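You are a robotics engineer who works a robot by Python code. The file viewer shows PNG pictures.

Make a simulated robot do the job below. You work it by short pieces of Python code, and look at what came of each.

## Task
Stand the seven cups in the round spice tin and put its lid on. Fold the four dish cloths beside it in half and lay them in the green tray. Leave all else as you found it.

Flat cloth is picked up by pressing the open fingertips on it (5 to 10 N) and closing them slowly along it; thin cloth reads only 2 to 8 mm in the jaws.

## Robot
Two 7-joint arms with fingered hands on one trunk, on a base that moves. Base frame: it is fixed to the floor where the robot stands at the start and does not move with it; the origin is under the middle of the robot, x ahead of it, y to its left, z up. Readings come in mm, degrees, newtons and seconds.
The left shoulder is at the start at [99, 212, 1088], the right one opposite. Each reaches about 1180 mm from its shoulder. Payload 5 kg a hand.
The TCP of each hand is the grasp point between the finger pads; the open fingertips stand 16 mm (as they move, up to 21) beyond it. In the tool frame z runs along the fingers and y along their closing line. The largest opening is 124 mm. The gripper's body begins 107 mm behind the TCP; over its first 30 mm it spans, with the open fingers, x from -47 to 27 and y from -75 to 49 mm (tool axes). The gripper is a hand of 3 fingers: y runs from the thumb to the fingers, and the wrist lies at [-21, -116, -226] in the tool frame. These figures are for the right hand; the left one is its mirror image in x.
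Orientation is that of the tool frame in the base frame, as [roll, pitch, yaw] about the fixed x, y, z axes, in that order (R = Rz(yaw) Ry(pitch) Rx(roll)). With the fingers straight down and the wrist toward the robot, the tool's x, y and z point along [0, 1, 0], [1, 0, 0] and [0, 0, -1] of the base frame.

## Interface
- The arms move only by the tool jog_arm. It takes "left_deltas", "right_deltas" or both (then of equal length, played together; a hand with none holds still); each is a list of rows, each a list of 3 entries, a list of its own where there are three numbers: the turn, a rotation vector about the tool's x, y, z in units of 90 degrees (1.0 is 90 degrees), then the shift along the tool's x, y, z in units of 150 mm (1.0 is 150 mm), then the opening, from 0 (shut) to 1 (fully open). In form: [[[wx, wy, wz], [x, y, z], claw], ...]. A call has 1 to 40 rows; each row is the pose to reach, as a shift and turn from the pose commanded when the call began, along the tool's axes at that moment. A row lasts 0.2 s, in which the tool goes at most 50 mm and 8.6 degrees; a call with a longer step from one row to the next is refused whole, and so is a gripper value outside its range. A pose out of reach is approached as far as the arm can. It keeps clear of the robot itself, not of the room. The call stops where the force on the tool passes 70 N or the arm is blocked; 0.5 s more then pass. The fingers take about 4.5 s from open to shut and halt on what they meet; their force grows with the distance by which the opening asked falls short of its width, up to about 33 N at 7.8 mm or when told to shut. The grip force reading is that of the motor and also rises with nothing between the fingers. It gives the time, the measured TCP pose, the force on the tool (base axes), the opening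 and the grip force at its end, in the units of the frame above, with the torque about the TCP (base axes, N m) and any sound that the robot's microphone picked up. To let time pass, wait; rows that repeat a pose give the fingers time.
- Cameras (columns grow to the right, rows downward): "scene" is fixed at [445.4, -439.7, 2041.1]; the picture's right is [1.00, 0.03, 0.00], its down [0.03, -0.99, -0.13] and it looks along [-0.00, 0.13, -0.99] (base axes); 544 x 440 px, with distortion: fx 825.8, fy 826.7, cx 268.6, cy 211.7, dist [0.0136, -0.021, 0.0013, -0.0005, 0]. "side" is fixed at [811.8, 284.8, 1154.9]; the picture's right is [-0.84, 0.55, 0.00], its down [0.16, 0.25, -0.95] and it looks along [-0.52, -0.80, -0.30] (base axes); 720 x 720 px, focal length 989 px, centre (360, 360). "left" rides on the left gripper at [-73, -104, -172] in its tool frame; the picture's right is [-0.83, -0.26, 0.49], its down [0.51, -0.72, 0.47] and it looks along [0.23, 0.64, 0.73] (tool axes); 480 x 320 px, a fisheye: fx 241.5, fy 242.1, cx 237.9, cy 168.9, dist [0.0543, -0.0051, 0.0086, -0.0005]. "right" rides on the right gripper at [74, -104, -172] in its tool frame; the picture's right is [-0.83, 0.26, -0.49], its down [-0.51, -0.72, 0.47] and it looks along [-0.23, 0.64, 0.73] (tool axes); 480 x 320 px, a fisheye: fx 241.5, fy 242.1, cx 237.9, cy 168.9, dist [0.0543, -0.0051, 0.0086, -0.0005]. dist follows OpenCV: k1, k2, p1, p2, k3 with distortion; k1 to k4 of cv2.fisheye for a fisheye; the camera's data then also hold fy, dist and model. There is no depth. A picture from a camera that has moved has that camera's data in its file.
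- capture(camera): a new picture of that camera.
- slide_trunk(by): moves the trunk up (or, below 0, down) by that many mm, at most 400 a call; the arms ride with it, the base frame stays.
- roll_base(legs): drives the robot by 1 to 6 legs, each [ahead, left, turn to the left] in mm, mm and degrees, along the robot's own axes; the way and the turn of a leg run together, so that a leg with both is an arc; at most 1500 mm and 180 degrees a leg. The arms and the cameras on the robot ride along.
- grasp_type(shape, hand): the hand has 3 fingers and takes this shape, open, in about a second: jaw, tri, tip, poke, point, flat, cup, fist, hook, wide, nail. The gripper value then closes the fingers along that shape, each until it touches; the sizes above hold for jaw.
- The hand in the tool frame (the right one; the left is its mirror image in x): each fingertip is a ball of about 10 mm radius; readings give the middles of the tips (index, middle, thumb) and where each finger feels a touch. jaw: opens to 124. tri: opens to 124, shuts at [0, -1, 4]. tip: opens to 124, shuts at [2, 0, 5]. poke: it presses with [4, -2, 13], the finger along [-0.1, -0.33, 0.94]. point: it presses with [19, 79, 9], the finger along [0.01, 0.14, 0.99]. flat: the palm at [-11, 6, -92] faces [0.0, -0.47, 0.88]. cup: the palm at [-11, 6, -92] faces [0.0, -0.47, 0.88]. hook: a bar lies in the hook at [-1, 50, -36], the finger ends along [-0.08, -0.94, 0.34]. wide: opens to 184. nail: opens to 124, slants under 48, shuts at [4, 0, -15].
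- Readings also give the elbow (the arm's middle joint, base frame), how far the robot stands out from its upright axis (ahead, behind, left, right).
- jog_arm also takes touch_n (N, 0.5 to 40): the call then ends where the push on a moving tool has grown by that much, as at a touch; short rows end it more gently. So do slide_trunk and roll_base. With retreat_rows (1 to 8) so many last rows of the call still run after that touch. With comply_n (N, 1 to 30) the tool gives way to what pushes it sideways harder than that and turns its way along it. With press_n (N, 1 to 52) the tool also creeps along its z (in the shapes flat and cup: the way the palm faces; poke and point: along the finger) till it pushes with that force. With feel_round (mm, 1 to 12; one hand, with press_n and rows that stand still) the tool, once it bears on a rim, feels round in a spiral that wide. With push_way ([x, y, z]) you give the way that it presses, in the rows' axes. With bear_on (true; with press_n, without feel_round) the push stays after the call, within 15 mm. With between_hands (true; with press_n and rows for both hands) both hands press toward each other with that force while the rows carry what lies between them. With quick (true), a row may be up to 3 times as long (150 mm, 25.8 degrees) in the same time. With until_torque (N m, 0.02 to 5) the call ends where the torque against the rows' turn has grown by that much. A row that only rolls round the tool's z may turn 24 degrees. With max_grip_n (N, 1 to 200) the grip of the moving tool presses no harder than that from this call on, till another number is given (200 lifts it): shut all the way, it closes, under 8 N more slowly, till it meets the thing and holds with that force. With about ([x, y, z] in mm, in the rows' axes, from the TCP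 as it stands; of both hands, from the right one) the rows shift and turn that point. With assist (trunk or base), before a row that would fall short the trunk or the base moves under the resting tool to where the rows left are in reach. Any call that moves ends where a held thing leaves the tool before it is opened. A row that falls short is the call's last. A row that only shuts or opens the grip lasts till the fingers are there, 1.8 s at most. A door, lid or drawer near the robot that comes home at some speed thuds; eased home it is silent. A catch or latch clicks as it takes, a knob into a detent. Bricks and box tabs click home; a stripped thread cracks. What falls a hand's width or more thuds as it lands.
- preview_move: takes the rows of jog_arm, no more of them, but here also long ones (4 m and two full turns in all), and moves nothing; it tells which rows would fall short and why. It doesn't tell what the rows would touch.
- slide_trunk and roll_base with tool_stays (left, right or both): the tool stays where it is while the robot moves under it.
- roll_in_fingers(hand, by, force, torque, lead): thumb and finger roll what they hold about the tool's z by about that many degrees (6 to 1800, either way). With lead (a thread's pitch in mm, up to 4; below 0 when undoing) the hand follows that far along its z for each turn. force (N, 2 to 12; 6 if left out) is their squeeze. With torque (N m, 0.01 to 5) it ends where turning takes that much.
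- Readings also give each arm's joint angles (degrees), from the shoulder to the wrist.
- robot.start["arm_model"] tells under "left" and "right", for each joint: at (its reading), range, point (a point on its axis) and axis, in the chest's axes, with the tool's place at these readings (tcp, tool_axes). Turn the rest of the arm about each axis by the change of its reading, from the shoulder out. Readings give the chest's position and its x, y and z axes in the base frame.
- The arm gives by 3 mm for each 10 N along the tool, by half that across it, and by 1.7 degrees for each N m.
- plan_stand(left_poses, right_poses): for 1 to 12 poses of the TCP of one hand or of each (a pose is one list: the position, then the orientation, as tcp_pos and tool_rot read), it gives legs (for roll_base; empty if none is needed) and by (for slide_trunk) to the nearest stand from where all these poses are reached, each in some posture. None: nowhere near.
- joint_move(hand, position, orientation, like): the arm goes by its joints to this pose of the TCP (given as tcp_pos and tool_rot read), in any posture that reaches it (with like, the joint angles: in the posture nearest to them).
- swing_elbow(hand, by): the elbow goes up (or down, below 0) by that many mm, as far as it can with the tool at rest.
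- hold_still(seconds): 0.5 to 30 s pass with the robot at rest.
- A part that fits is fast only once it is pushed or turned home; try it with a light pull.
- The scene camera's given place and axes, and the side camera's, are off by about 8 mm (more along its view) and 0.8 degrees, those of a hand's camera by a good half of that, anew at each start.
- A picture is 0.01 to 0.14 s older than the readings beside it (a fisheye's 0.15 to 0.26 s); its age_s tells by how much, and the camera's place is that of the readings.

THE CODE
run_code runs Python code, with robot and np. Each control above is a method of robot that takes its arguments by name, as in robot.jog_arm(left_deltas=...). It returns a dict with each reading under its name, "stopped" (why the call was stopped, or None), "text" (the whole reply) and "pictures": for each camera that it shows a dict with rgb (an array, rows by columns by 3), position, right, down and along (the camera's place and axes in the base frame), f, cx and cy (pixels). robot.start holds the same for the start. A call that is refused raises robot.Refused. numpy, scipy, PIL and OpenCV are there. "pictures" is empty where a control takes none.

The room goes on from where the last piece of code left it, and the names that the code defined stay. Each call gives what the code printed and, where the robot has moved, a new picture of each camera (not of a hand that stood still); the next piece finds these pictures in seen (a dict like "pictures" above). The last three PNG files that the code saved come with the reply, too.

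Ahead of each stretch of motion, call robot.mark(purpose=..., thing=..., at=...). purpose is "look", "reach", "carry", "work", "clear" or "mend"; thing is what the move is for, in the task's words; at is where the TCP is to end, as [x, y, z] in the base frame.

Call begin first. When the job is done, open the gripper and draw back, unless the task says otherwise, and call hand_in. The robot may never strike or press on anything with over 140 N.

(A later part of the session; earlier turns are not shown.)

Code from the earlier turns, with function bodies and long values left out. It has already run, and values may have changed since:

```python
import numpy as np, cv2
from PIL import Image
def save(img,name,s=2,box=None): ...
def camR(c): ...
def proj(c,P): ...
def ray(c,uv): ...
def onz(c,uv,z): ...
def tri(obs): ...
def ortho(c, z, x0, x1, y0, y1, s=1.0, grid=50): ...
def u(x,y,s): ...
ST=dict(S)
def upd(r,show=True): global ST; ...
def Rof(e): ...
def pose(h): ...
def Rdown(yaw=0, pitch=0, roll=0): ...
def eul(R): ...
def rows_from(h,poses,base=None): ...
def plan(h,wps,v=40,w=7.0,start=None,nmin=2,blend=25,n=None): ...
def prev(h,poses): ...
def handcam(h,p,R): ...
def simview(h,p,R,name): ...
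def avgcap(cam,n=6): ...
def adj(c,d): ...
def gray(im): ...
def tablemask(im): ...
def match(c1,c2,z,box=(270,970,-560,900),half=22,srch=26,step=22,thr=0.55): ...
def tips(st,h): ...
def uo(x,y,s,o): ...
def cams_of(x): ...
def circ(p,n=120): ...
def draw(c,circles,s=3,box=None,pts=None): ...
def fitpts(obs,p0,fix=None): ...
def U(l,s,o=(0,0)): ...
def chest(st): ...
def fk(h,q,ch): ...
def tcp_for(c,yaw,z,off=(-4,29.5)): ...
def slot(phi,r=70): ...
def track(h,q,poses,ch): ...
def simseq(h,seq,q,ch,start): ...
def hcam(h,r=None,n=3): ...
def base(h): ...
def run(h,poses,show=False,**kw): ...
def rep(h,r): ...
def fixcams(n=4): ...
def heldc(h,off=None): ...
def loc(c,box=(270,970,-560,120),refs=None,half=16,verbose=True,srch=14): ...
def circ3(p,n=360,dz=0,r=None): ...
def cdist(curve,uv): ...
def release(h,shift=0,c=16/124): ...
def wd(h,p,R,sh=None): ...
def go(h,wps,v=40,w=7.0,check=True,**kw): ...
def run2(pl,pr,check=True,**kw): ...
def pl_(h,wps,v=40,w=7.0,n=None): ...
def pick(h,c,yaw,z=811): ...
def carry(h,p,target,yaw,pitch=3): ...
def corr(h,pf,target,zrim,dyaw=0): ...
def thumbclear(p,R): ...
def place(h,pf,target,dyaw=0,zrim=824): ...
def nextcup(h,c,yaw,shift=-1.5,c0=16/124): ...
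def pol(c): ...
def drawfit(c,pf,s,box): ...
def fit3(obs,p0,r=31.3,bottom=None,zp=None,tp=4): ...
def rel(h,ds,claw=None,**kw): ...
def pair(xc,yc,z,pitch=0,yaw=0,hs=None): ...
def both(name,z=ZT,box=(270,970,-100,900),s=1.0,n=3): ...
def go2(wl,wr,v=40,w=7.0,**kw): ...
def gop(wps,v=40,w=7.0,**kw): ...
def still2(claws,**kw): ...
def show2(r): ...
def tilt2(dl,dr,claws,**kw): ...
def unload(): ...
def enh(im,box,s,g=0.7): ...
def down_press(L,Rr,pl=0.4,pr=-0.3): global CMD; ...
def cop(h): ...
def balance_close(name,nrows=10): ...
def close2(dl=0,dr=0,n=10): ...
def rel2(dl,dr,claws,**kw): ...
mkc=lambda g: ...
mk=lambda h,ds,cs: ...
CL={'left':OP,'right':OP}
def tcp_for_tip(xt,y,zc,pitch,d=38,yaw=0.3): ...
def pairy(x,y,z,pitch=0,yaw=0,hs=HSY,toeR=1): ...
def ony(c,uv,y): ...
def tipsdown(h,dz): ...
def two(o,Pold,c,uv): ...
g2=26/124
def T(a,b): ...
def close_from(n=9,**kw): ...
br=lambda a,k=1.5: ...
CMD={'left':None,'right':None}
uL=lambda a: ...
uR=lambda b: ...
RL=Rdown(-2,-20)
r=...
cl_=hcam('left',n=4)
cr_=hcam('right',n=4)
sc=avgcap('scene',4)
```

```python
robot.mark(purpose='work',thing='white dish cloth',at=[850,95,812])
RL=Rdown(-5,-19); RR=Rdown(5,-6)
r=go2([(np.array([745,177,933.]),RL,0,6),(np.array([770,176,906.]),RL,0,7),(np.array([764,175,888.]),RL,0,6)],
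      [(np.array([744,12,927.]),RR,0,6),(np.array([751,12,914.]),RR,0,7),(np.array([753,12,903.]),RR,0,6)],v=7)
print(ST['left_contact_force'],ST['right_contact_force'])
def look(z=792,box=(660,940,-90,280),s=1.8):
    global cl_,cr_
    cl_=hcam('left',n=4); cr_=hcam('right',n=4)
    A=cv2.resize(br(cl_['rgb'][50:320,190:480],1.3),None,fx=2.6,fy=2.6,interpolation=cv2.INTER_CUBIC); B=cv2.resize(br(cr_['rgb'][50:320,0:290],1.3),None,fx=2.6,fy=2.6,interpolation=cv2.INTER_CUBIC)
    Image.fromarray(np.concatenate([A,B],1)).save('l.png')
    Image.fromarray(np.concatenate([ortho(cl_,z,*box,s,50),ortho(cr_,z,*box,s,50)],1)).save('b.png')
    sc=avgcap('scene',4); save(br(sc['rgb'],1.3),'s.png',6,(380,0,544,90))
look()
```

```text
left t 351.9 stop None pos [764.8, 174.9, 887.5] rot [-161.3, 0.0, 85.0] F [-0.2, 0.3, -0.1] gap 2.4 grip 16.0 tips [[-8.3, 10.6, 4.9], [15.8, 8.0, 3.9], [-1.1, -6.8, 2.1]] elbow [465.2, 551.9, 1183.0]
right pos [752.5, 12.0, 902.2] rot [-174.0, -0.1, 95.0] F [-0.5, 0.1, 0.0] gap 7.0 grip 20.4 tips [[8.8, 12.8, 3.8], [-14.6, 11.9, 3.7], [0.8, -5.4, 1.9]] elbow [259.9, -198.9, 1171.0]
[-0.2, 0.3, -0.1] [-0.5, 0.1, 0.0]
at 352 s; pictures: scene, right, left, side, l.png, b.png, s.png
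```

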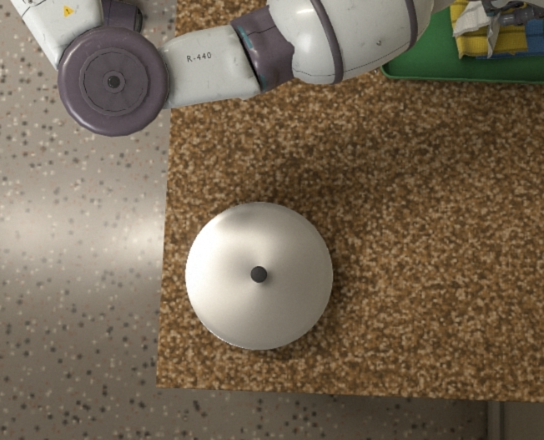

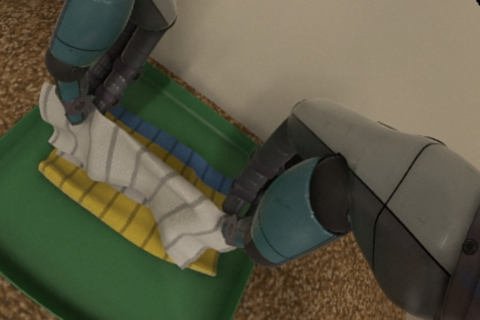

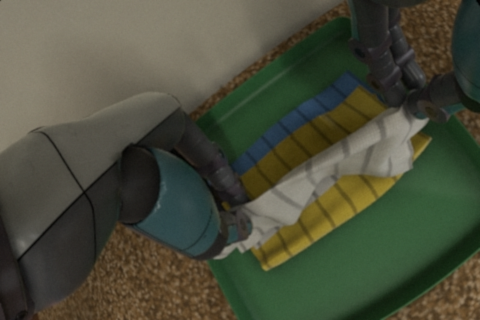

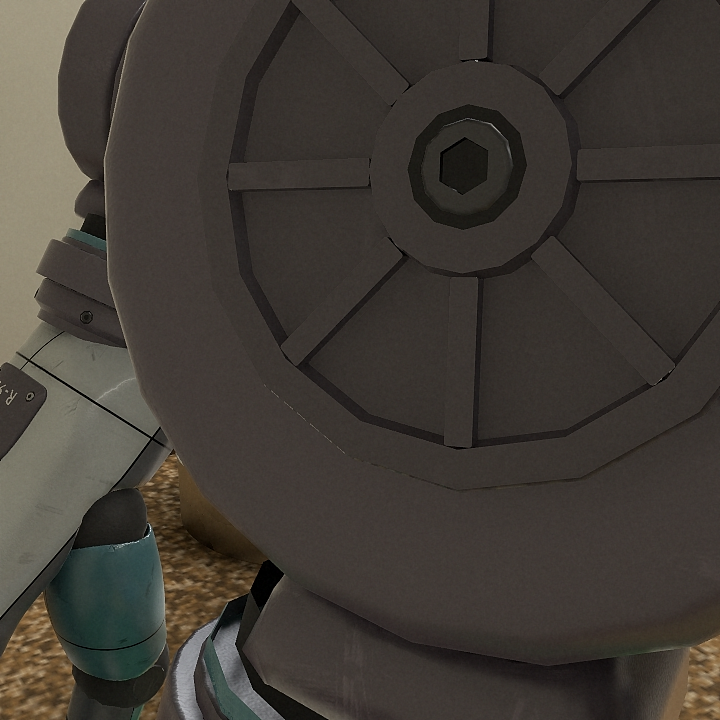

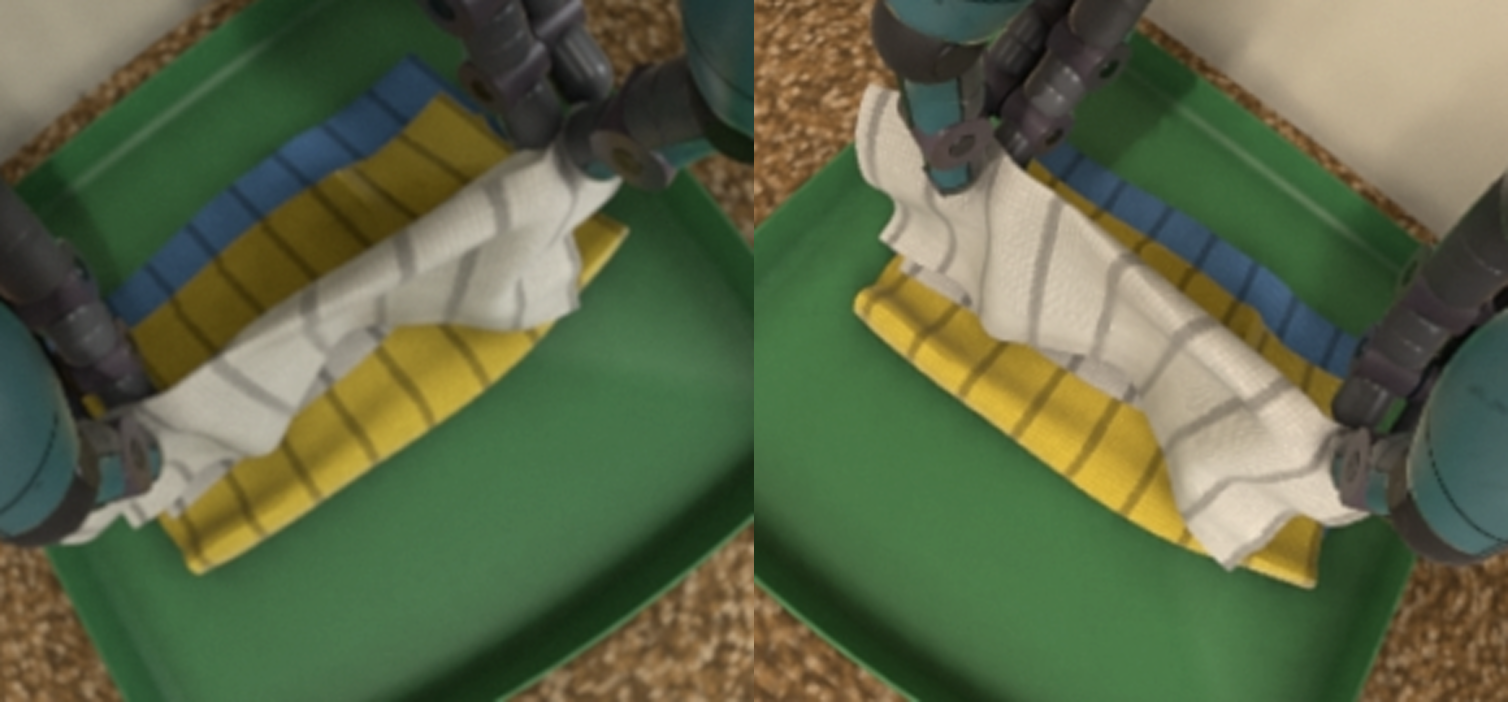

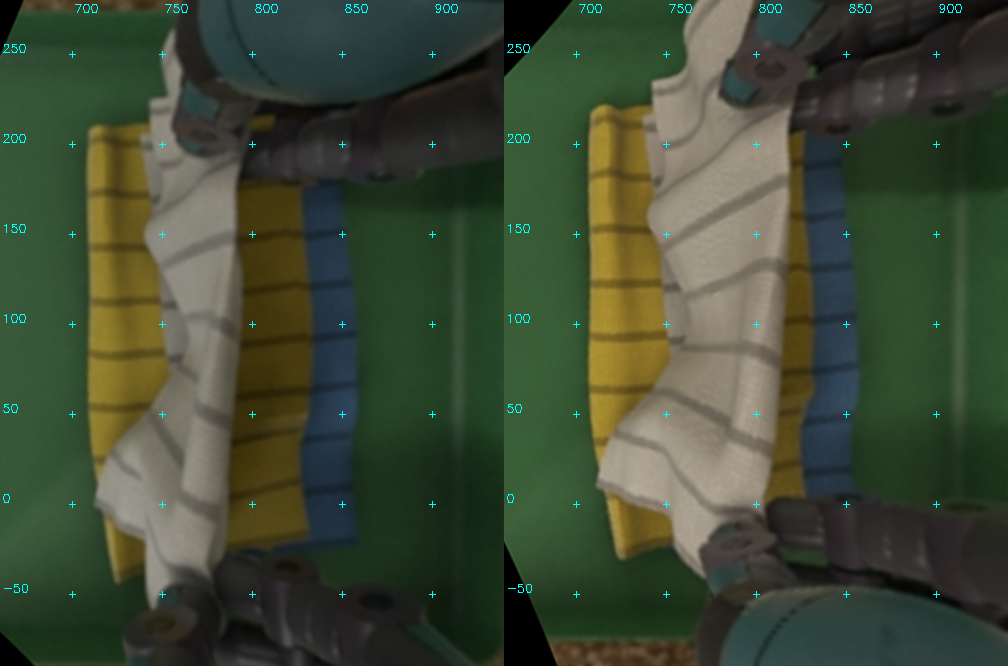

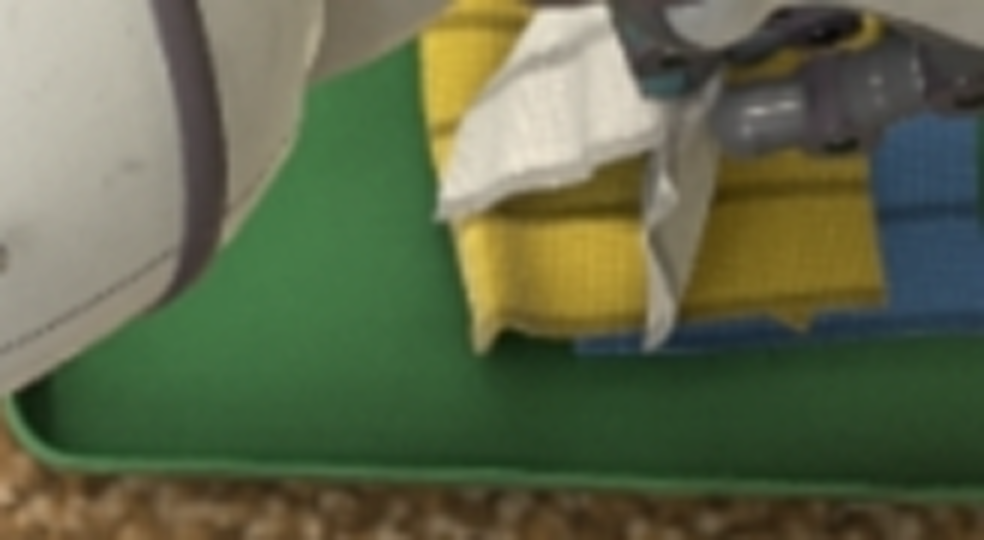

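```python
r=go2([(np.array([790,177,872.]),Rdown(-3,-20),0,9),(np.array([812,179,850.]),Rdown(-1,-21),0,9),(np.array([824,180,830.]),Rdown(1,-22),0,8),(np.array([828,181,820.]),Rdown(2,-22),0,5)],
      [(np.array([790,15,896.]),Rdown(7,-5),0,9),(np.array([829,18,876.]),Rdown(9,-3),0,9),(np.array([856,20,846.]),Rdown(11,-2),0,8),(np.array([868,21,824.]),Rdown(12,-2),0,5)],v=9)
print(ST['left_contact_force'],ST['right_contact_force'])
look()
```

```text
left t 357.1 stop None pos [826.4, 182.2, 820.4] rot [-158.4, 0.0, 92.0] F [0.1, -0.3, -0.2] gap 2.4 grip 15.9 tips [[-8.3, 10.6, 4.9], [15.8, 8.0, 3.9], [-2.0, -6.6, 1.7]] elbow [417.1, 382.9, 1200.0]
right pos [867.6, 21.0, 823.7] rot [-177.9, 0.0, 101.7] F [-0.3, 0.9, 0.0] gap 7.0 grip 19.7 tips [[8.8, 12.8, 3.8], [-14.6, 11.9, 3.7], [0.8, -5.4, 1.9]] elbow [340.1, -108.0, 1131.9]
[0.1, -0.3, -0.2] [-0.3, 0.9, 0.0]
at 357 s; pictures: scene, right, left, side, l.png, b.png, s.png
```

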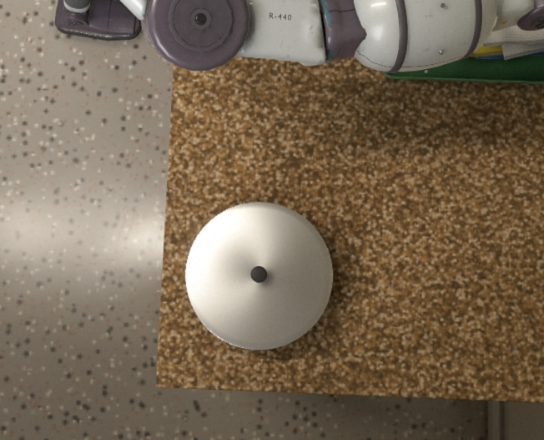

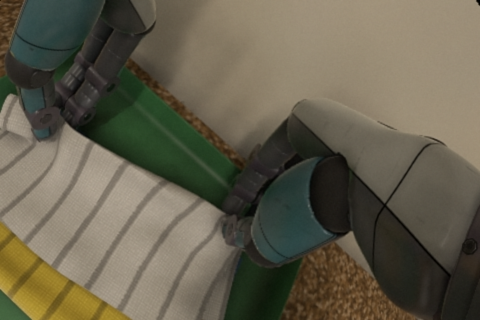

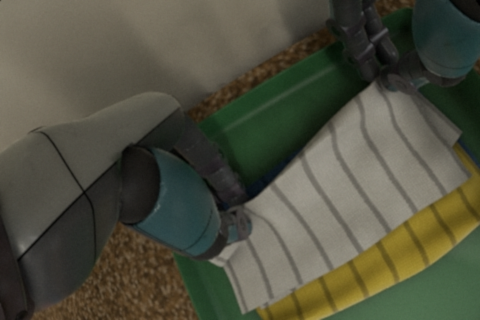

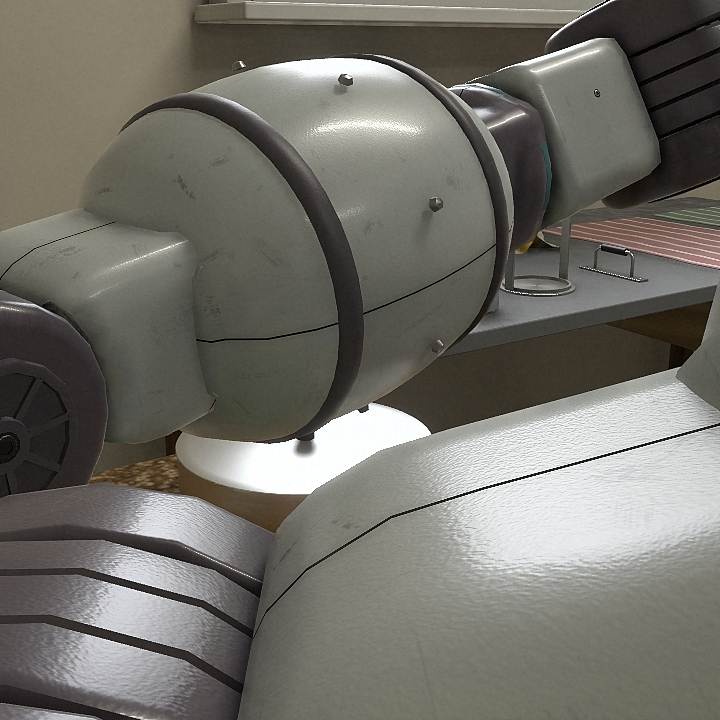

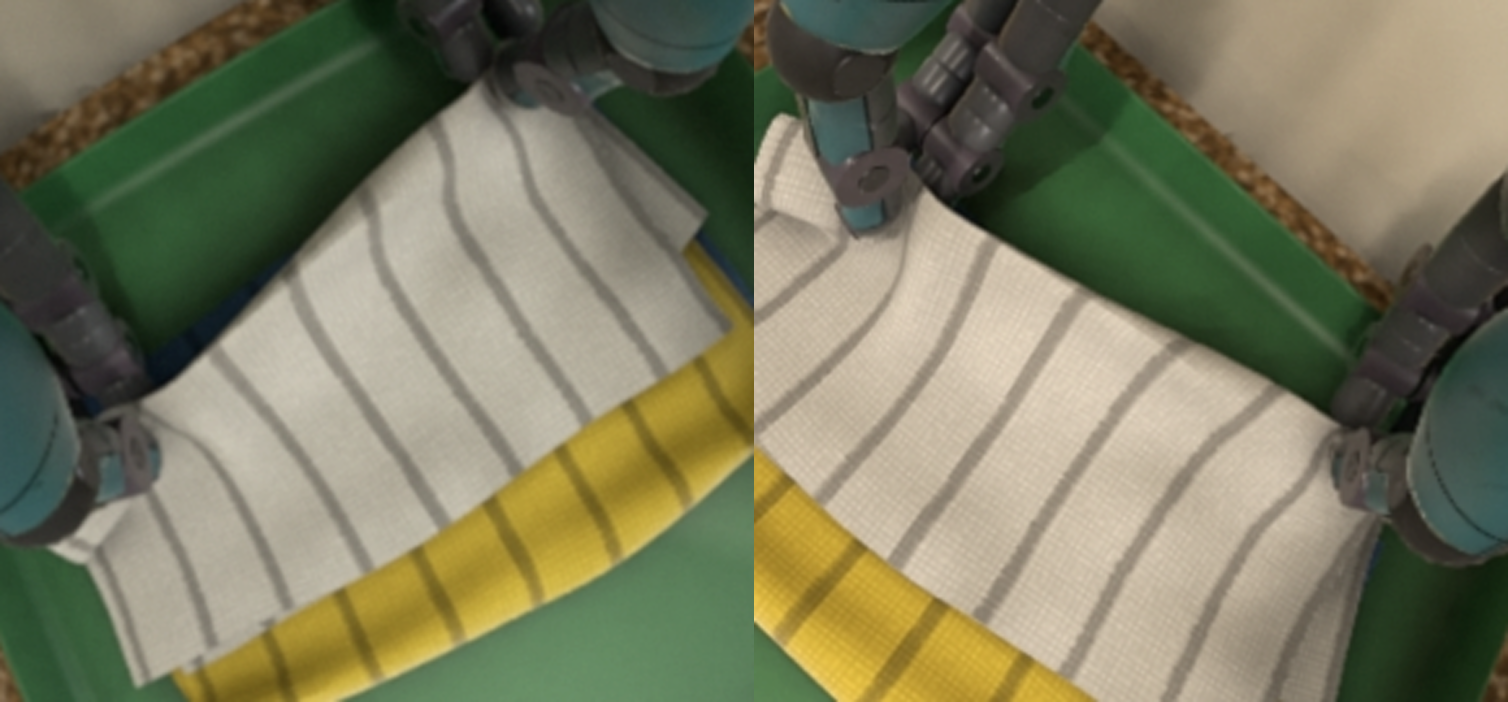

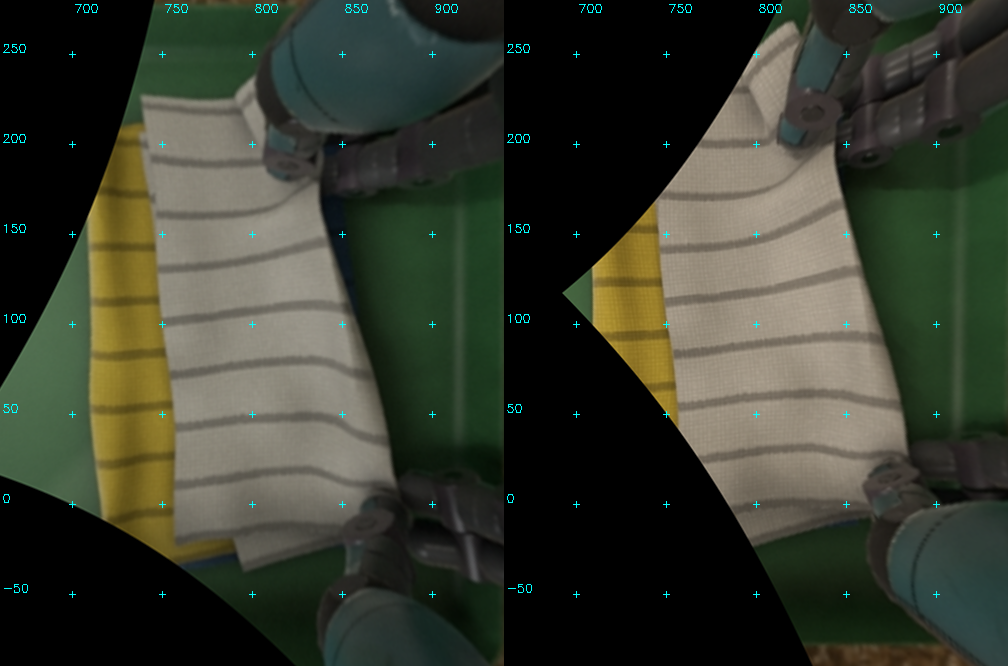

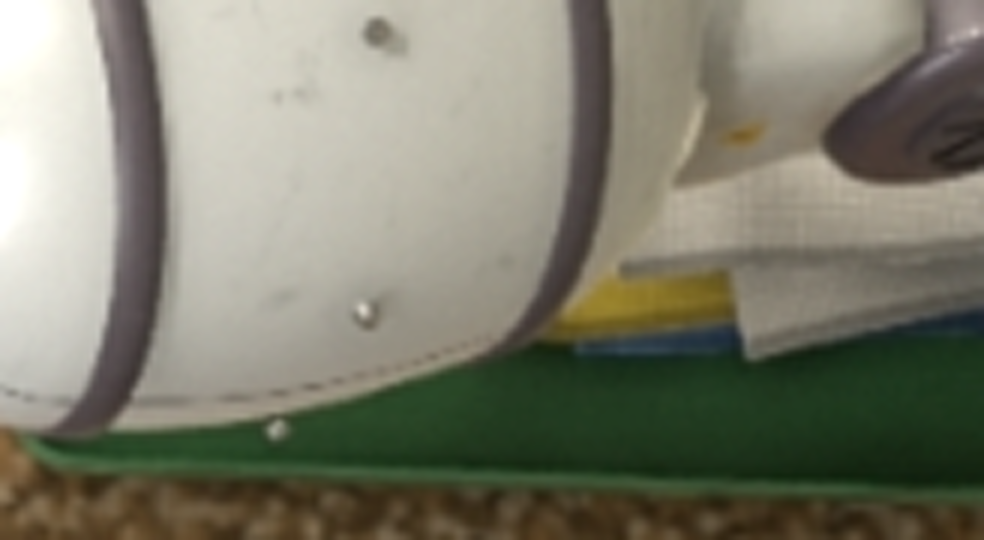

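```python
RL=Rdown(2,-18); RR=Rdown(12,-2)
r=go2([(np.array([830,181,813.]),RL,0,3)],[(np.array([868,21,809.]),RR,0,4)],v=4,w=3)
robot.mark(purpose='clear',thing='white dish cloth',at=[845,100,860])
CL['left']=3/124; CL['right']=7/124
r=go2([(np.array([837,182,814.]),RL,18/124,1.6),(np.array([850,183,819.]),RL,24/124,4),(np.array([858,185,835.]),Rdown(0,-14),26/124,7),(np.array([825,195,880.]),Rdown(-3,-8),36/124,14)],
      [(np.array([871,21,810.]),RR,16/124,1.6),(np.array([875,21,818.]),RR,20/124,4),(np.array([872,19,835.]),Rdown(11,0),20/124,7),(np.array([850,12,852.]),Rdown(9,4),10/124,14)],v=8,w=5)
look()
```

```text
left t 358.9 stop None pos [828.8, 182.7, 813.6] rot [-162.4, -0.3, 91.9] F [0.1, -0.3, 1.9] gap 2.4 grip 16.1 tips [[-8.3, 10.6, 4.9], [16.2, 7.0, 1.8], [-2.0, -6.6, 1.7]] elbow [441.1, 454.1, 1176.9]
right pos [867.7, 21.1, 808.5] rot [-177.9, 0.0, 101.7] F [0.0, 1.0, 0.0] gap 7.0 grip 19.3 tips [[8.8, 12.8, 3.8], [-14.6, 11.9, 3.7], [0.8, -5.4, 1.9]] elbow [339.9, -103.0, 1124.9]
Traceback (most recent call last):
  File "code130", line 5, in <module>
    r=go2([(np.array([837,182,814.]),RL,18/124,1.6),(np.array([850,183,819.]),RL,24/124,4),(np.array([858,185,835.]),Rdown(0,-14),26/124,7),(np.array([825,195,880.]),Rdown(-3,-8),36/124,14)],
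  File "code61", line 4, in go2
    return run2(pl_('left',wl,v,w,n=n),pl_('right',wr,v,w,n=n),**kw)
  File "code26", line 7, in run2
    if 'every row is in reach' not in t: raise RuntimeError(t)
                                         ^^^^^^^^^^^^^^^^^^^^^
RuntimeError: left hand would fall short: row 9 (row 9: joint 2, 4 at its end (1 is at the shoulder); short by 6.0 mm and 0.0 degrees; another posture of the arm reaches the last pose; with assist the robot looks for a place from which the rows are in reach)
left fingertips at the last pose, as now bent (base frame): [[833.0, 188.0, 874.0], [831.0, 212.0, 878.0], [816.0, 194.0, 879.0]]
right fingertips at the last pose, as now bent (base frame): [[862.0, 22.0, 848.0], [864.0, -1.0, 848.0], [844.0, 12.0, 849.0]]
at 359 s; pictures: scene, right, left, side
```

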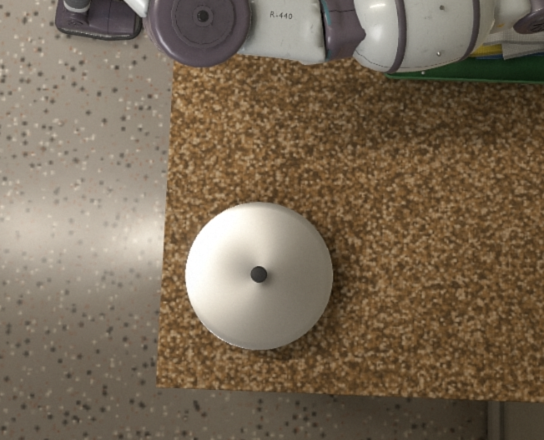

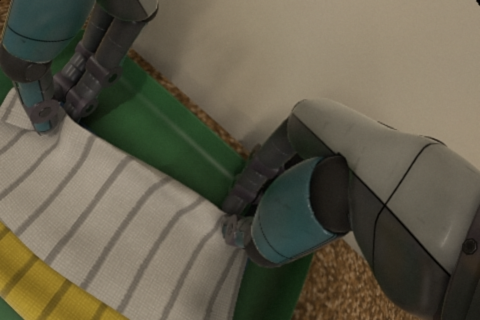

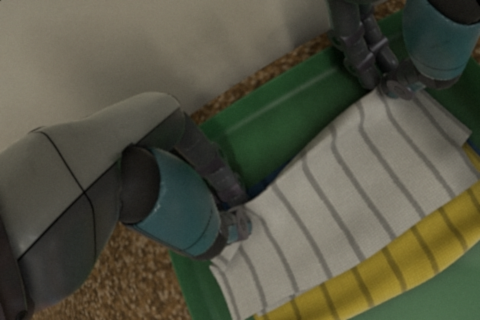

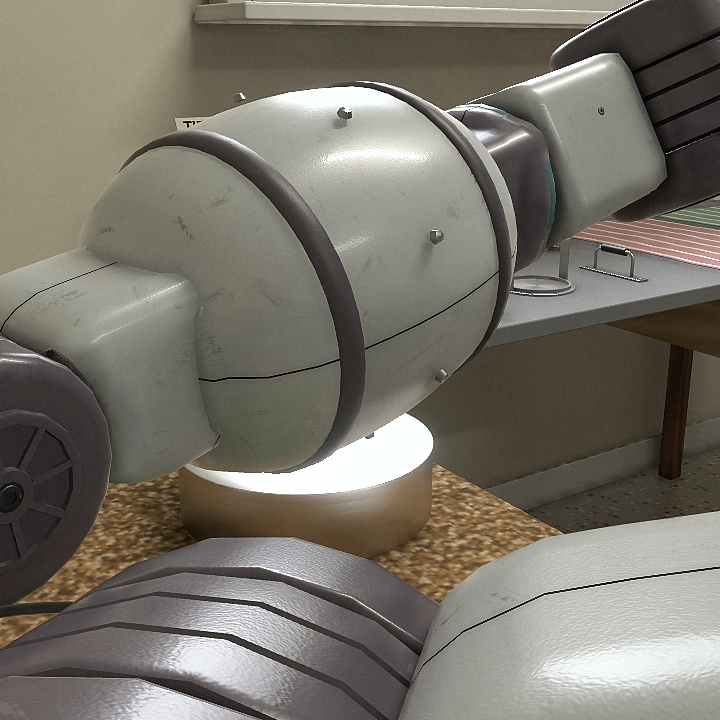

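```python
r=go2([(np.array([836,182,815.5]),Rdown(0,-13),18/124,1.6),(np.array([848,183,820.]),Rdown(-3,-5),24/124,4),(np.array([854,186,835.]),Rdown(-5,2),26/124,7),(np.array([820,198,880.]),Rdown(-5,2),36/124,14)],
      [(np.array([871,21,810.]),RR,16/124,1.6),(np.array([875,21,818.]),Rdown(12,-4),20/124,4),(np.array([872,19,835.]),Rdown(11,-4),20/124,7),(np.array([850,12,852.]),Rdown(9,0),10/124,14)],v=8,w=5)
look()
```

```text
left t 362.7 stop None pos [818.9, 198.8, 880.2] rot [177.8, -0.1, 84.9] F [0.0, -0.1, -0.2] gap 35.5 grip 0.1 tips [[-7.8, 27.2, 5.3], [16.0, 27.5, 5.6], [0.1, -29.4, 2.5]] elbow [470.9, 599.9, 1195.9]
right pos [850.1, 12.0, 851.6] rot [-179.9, -0.1, 98.8] F [0.0, 0.4, 0.0] gap 8.4 grip 0.0 tips [[8.4, 14.5, 5.5], [-16.1, 14.7, 5.0], [0.1, -14.9, 2.2]] elbow [315.0, -137.9, 1138.1]
at 363 s; pictures: scene, right, left, side, l.png, b.png, s.png
```

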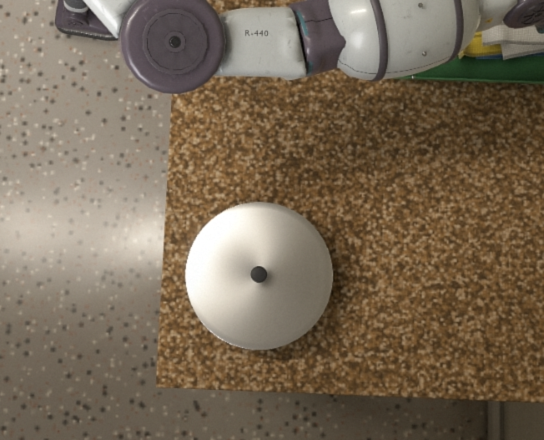

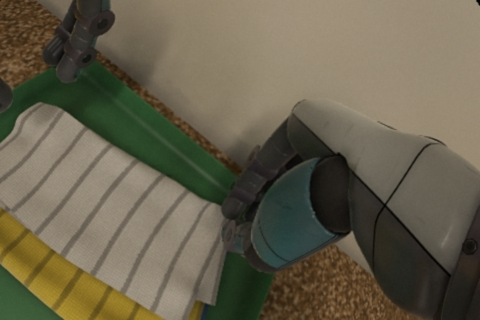

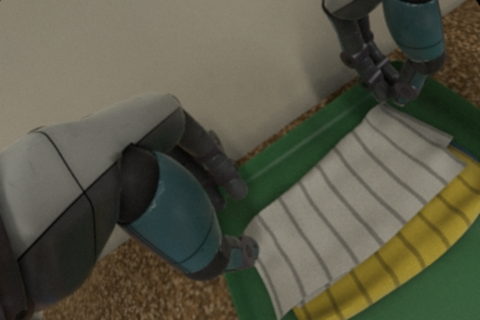

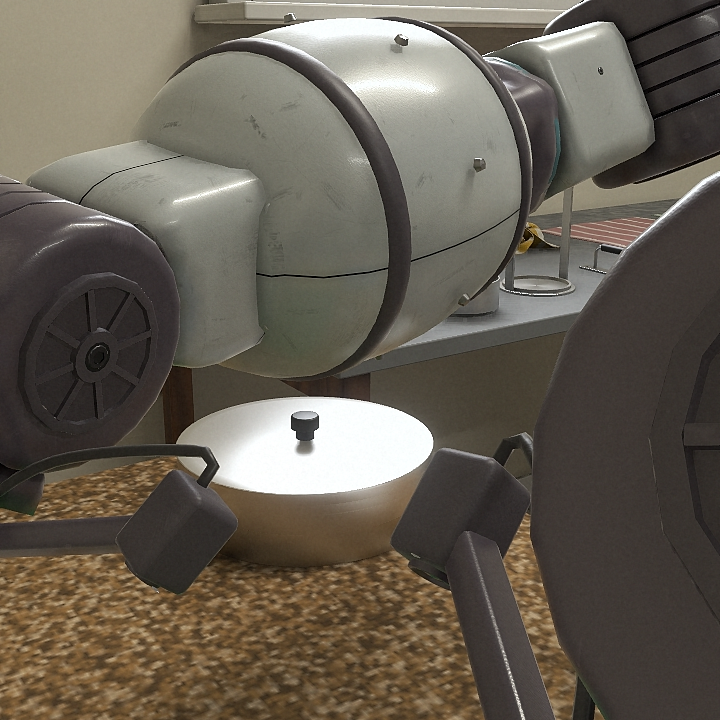

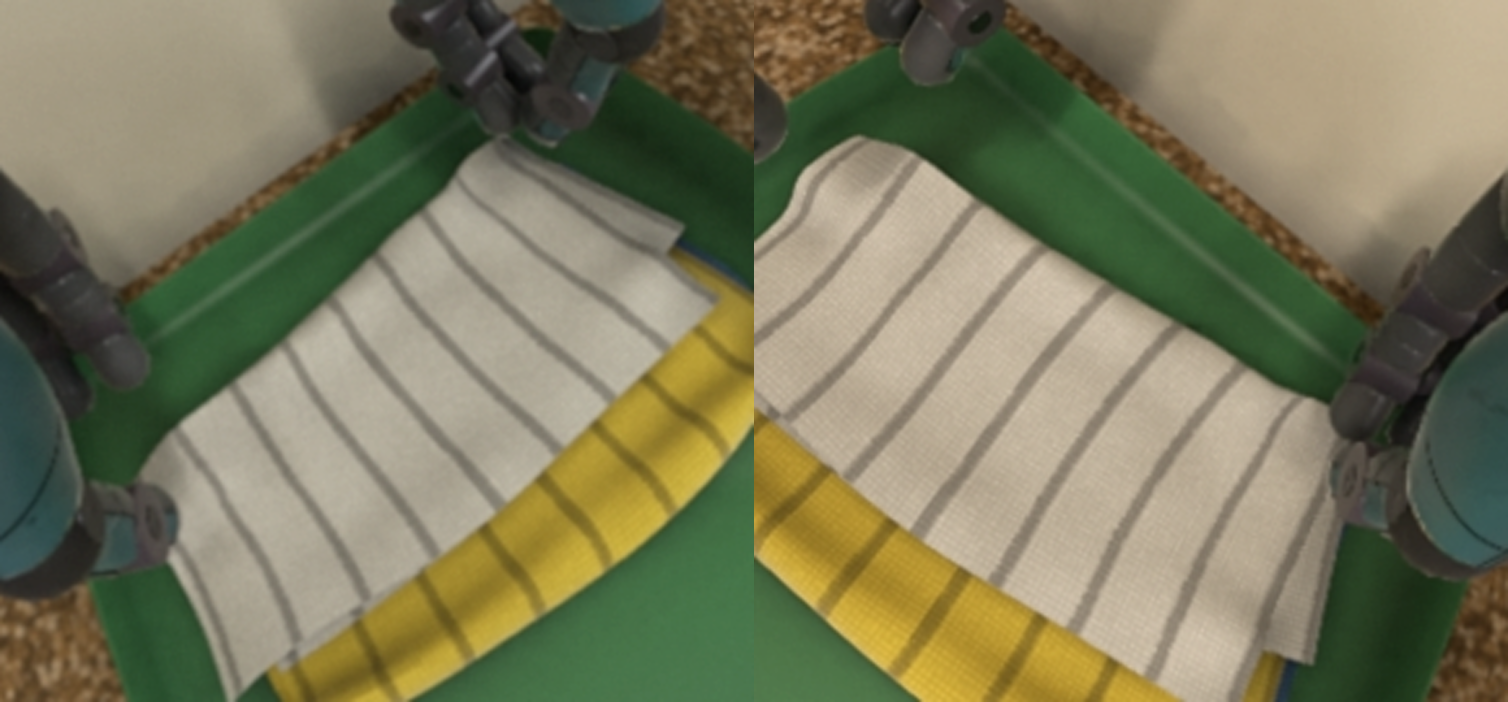

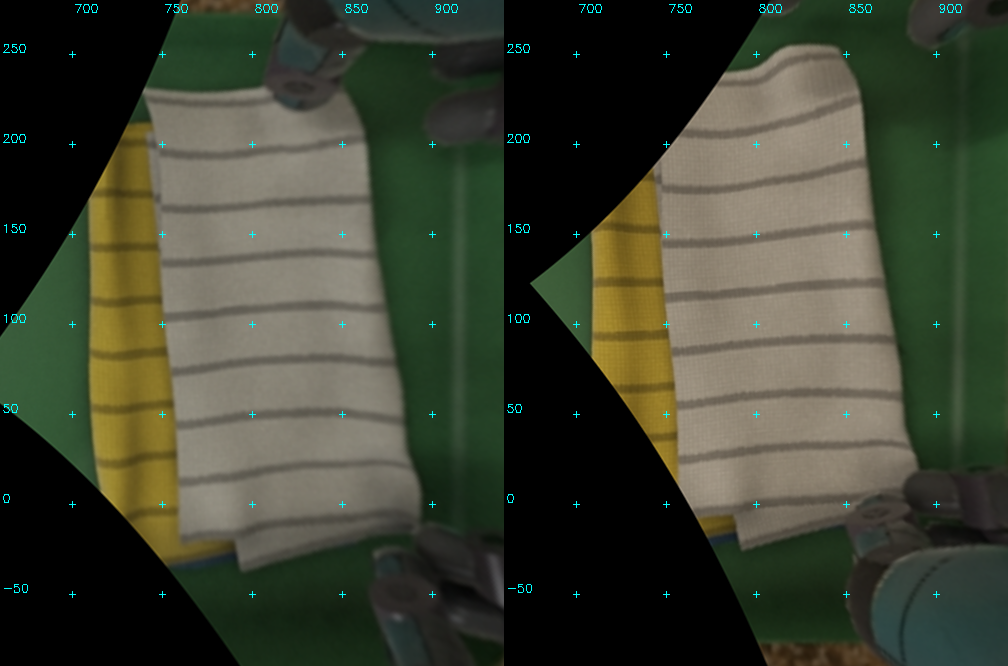

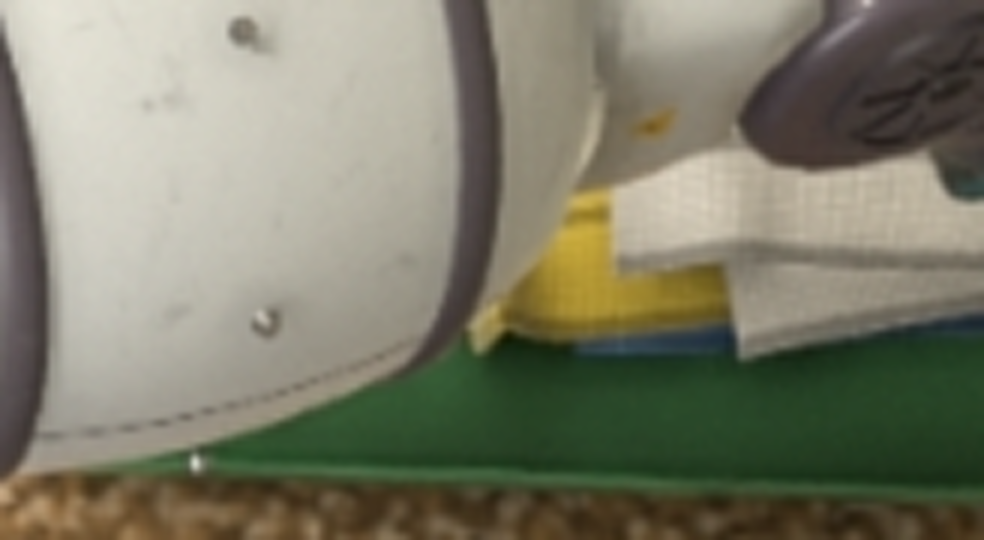

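```python
robot.mark(purpose='mend',thing='white dish cloth',at=[886,24,803])
gs=8/124
p,R=tcp_for_tip(862,22,803,-14,d=14.5,yaw=6); print(p)
go('right',[(p+[0,0,12],R,gs,9),(p,R,gs,5)],v=8,w=5)
r=robot.jog_arm(right_deltas=[[[0,0,0],[0,0,0],gs]]*4,press_n=1.5); upd(r,False); CMD['right']=None; show2(r)
p0,R0=pose('right')
rows=[[[0,0,0],(R0.inv().apply([12*k/4,0,0])/150).tolist(),gs] for k in range(1,5)]
r=robot.jog_arm(right_deltas=rows,press_n=1.2); upd(r,False); CMD['right']=None; show2(r)
look()
```

```text
[849.1  20.6 811.1]
right t 364.6 stop None pos [848.8, 20.8, 811.2] rot [-166.0, 0.2, 96.0] F [-0.4, 0.0, 0.3] gap 6.8 grip 0.1 tips [[8.4, 14.5, 5.5], [-15.2, 13.6, 5.7], [0.0, -15.0, 4.2]] elbow [365.1, -83.1, 1139.9]
t 365.6 stop None
  left tcp_pos [818.7, 199.0, 880.2] tool_rot [177.8, 0.0, 84.8] contact_force [-0.1, 0.1, 0.1] torque [-0.01, -0.01, 0.0] finger_gap 35.5 grasp_force 0.0 fingertips [[-7.8, 27.2, 5.3], [16.0, 27.5, 5.6], [0.1, -29.4, 2.5]] touch None
  right tcp_pos [848.4, 19.9, 808.9] tool_rot [-166.0, 0.2, 96.0] contact_force [-0.1, -0.1, 0.8] torque [-0.01, -0.01, 0.0] finger_gap 6.8 grasp_force 0.2 fingertips [[8.4, 14.5, 5.5], [-15.2, 13.6, 5.7], [0.0, -15.0, 4.2]] touch None
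t 367.0 stop None
  left tcp_pos [818.8, 199.0, 880.2] tool_rot [177.8, -0.1, 84.8] contact_force [0.0, 0.1, 0.2] torque [-0.01, 0.02, 0.01] finger_gap 35.5 grasp_force 0.1 fingertips [[-7.8, 27.2, 5.3], [16.0, 27.5, 5.6], [0.1, -29.4, 2.5]] touch None
  right tcp_pos [860.9, 20.6, 807.8] tool_rot [-166.0, 0.2, 96.1] contact_force [-0.4, 0.1, 0.0] torque [-0.02, -0.07, -0.01] finger_gap 6.8 grasp_force 0.1 fingertips [[8.4, 14.5, 5.5], [-15.2, 13.6, 5.7], [0.0, -15.0, 4.2]] touch None
at 367 s; pictures: scene, right, side, l.png, b.png, s.png
```

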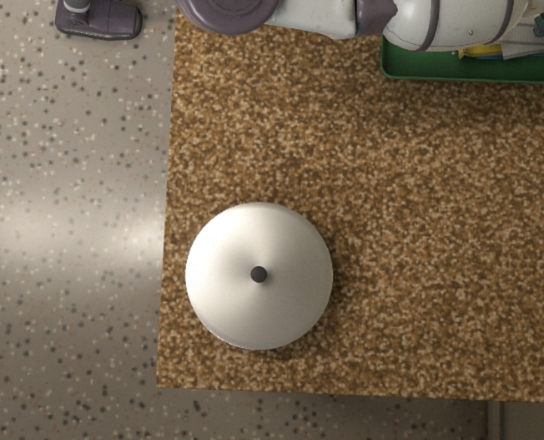

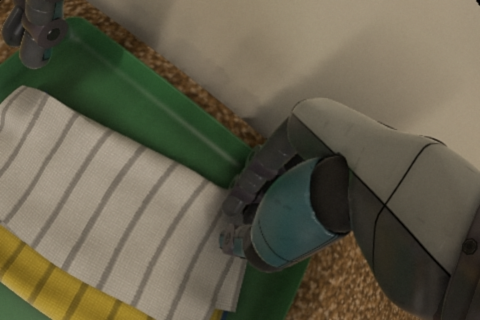

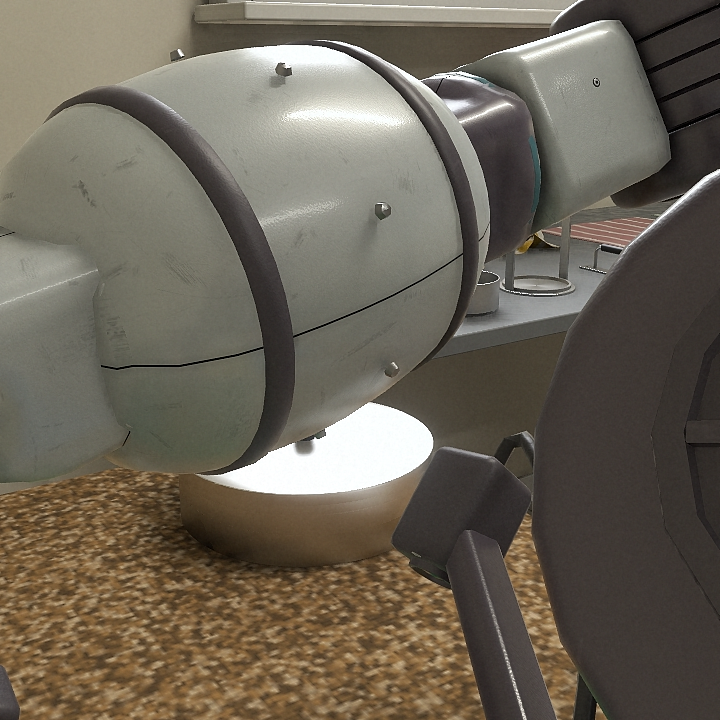

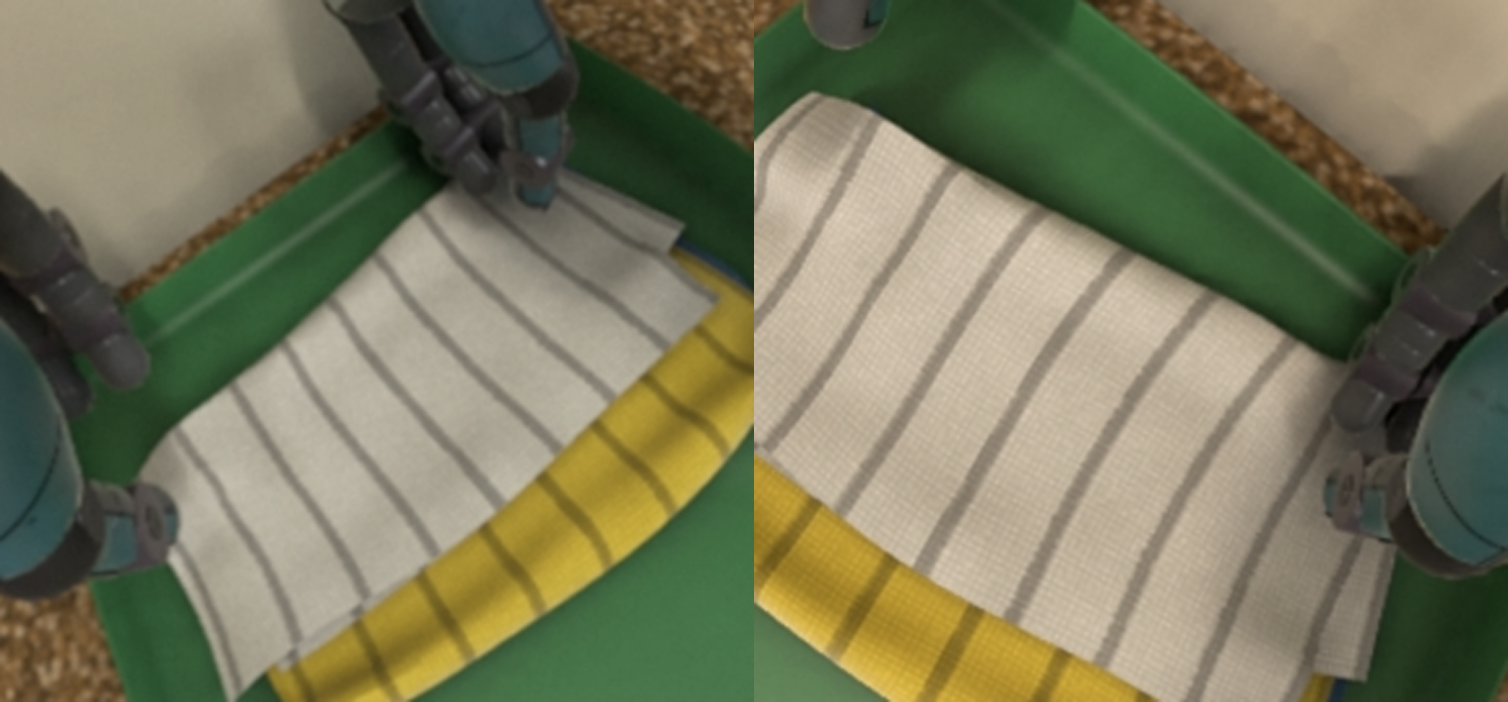

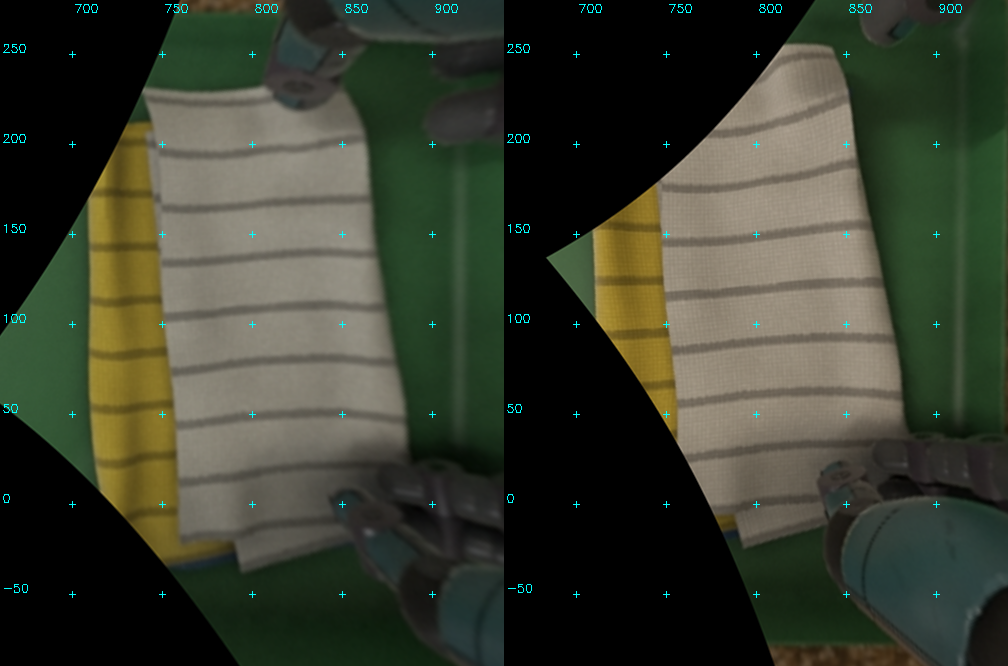

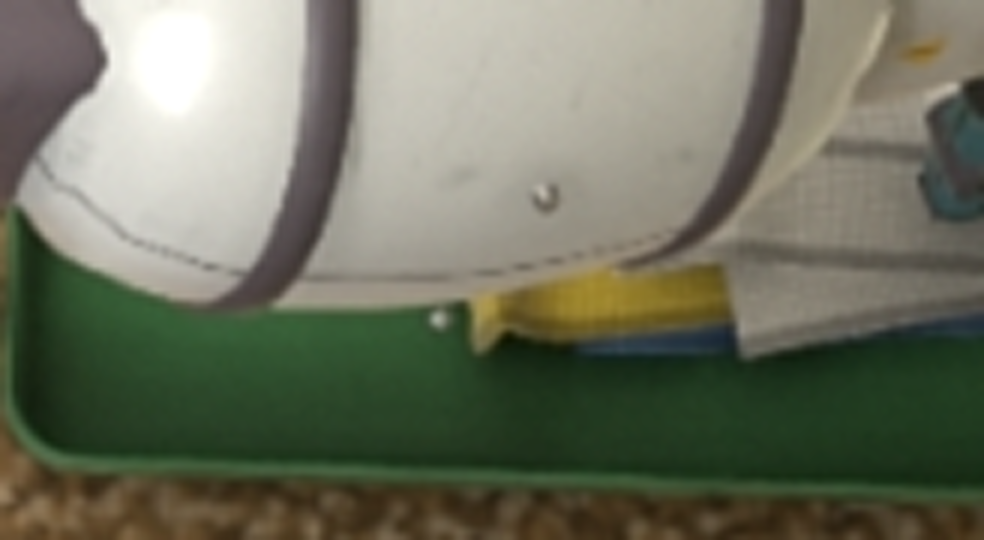

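```python
p0,R0=pose('right')
go('right',[(p0+[-10,0,1.5],R0,gs),(p0+[-13,0,-1.0],R0,gs)],v=5)
r=robot.jog_arm(right_deltas=[[[0,0,0],[0,0,0],gs]]*5,press_n=2.5); upd(r,False); CMD['right']=None; show2(r)
if r['right_contact_force'][2]>1.2:
    p0,R0=pose('right')
    rows=[[[0,0,0],(R0.inv().apply([12*k/4,0,0])/150).tolist(),gs] for k in range(1,5)]
    r=robot.jog_arm(right_deltas=rows,press_n=2); upd(r,False); CMD['right']=None; show2(r)
look()
```

```text
right t 368.1 stop None pos [847.8, 20.9, 806.9] rot [-166.1, 0.2, 96.0] F [-0.3, -0.2, 0.6] gap 6.8 grip 0.0 tips [[8.4, 14.5, 5.5], [-15.2, 13.6, 5.7], [0.0, -15.0, 4.2]] elbow [364.0, -82.1, 1137.1]
t 369.5 stop None
  left tcp_pos [818.4, 199.1, 880.1] tool_rot [177.8, 0.0, 84.9] contact_force [-0.1, 0.1, 0.2] torque [-0.02, 0.0, 0.0] finger_gap 35.5 grasp_force 0.0 fingertips [[-7.8, 27.2, 5.3], [16.0, 27.5, 5.6], [0.1, -29.4, 2.5]] touch None
  right tcp_pos [847.1, 20.6, 804.6] tool_rot [-166.1, 0.2, 96.0] contact_force [0.5, -0.3, 2.2] torque [-0.02, -0.03, 0.0] finger_gap 7.0 grasp_force 0.0 fingertips [[9.1, 13.0, 4.2], [-15.9, 12.9, 5.6], [0.0, -15.0, 4.2]] touch None
t 370.7 stop None
  left tcp_pos [818.4, 199.2, 880.4] tool_rot [177.8, 0.0, 84.9] contact_force [0.0, 0.2, 0.2] torque [-0.02, 0.02, 0.0] finger_gap 35.5 grasp_force 0.0 fingertips [[-7.8, 27.2, 5.3], [16.0, 27.5, 5.6], [0.1, -29.4, 2.5]] touch None
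  right tcp_pos [858.3, 20.9, 803.3] tool_rot [-166.0, 0.1, 96.1] contact_force [-0.8, 0.0, 2.5] torque [0.01, -0.02, 0.0] finger_gap 6.8 grasp_force 0.0 fingertips [[7.3, 12.8, 4.3], [-15.9, 12.9, 5.6], [0.0, -15.0, 4.2]] touch None
at 371 s; pictures: scene, right, side, l.png, b.png, s.png
```

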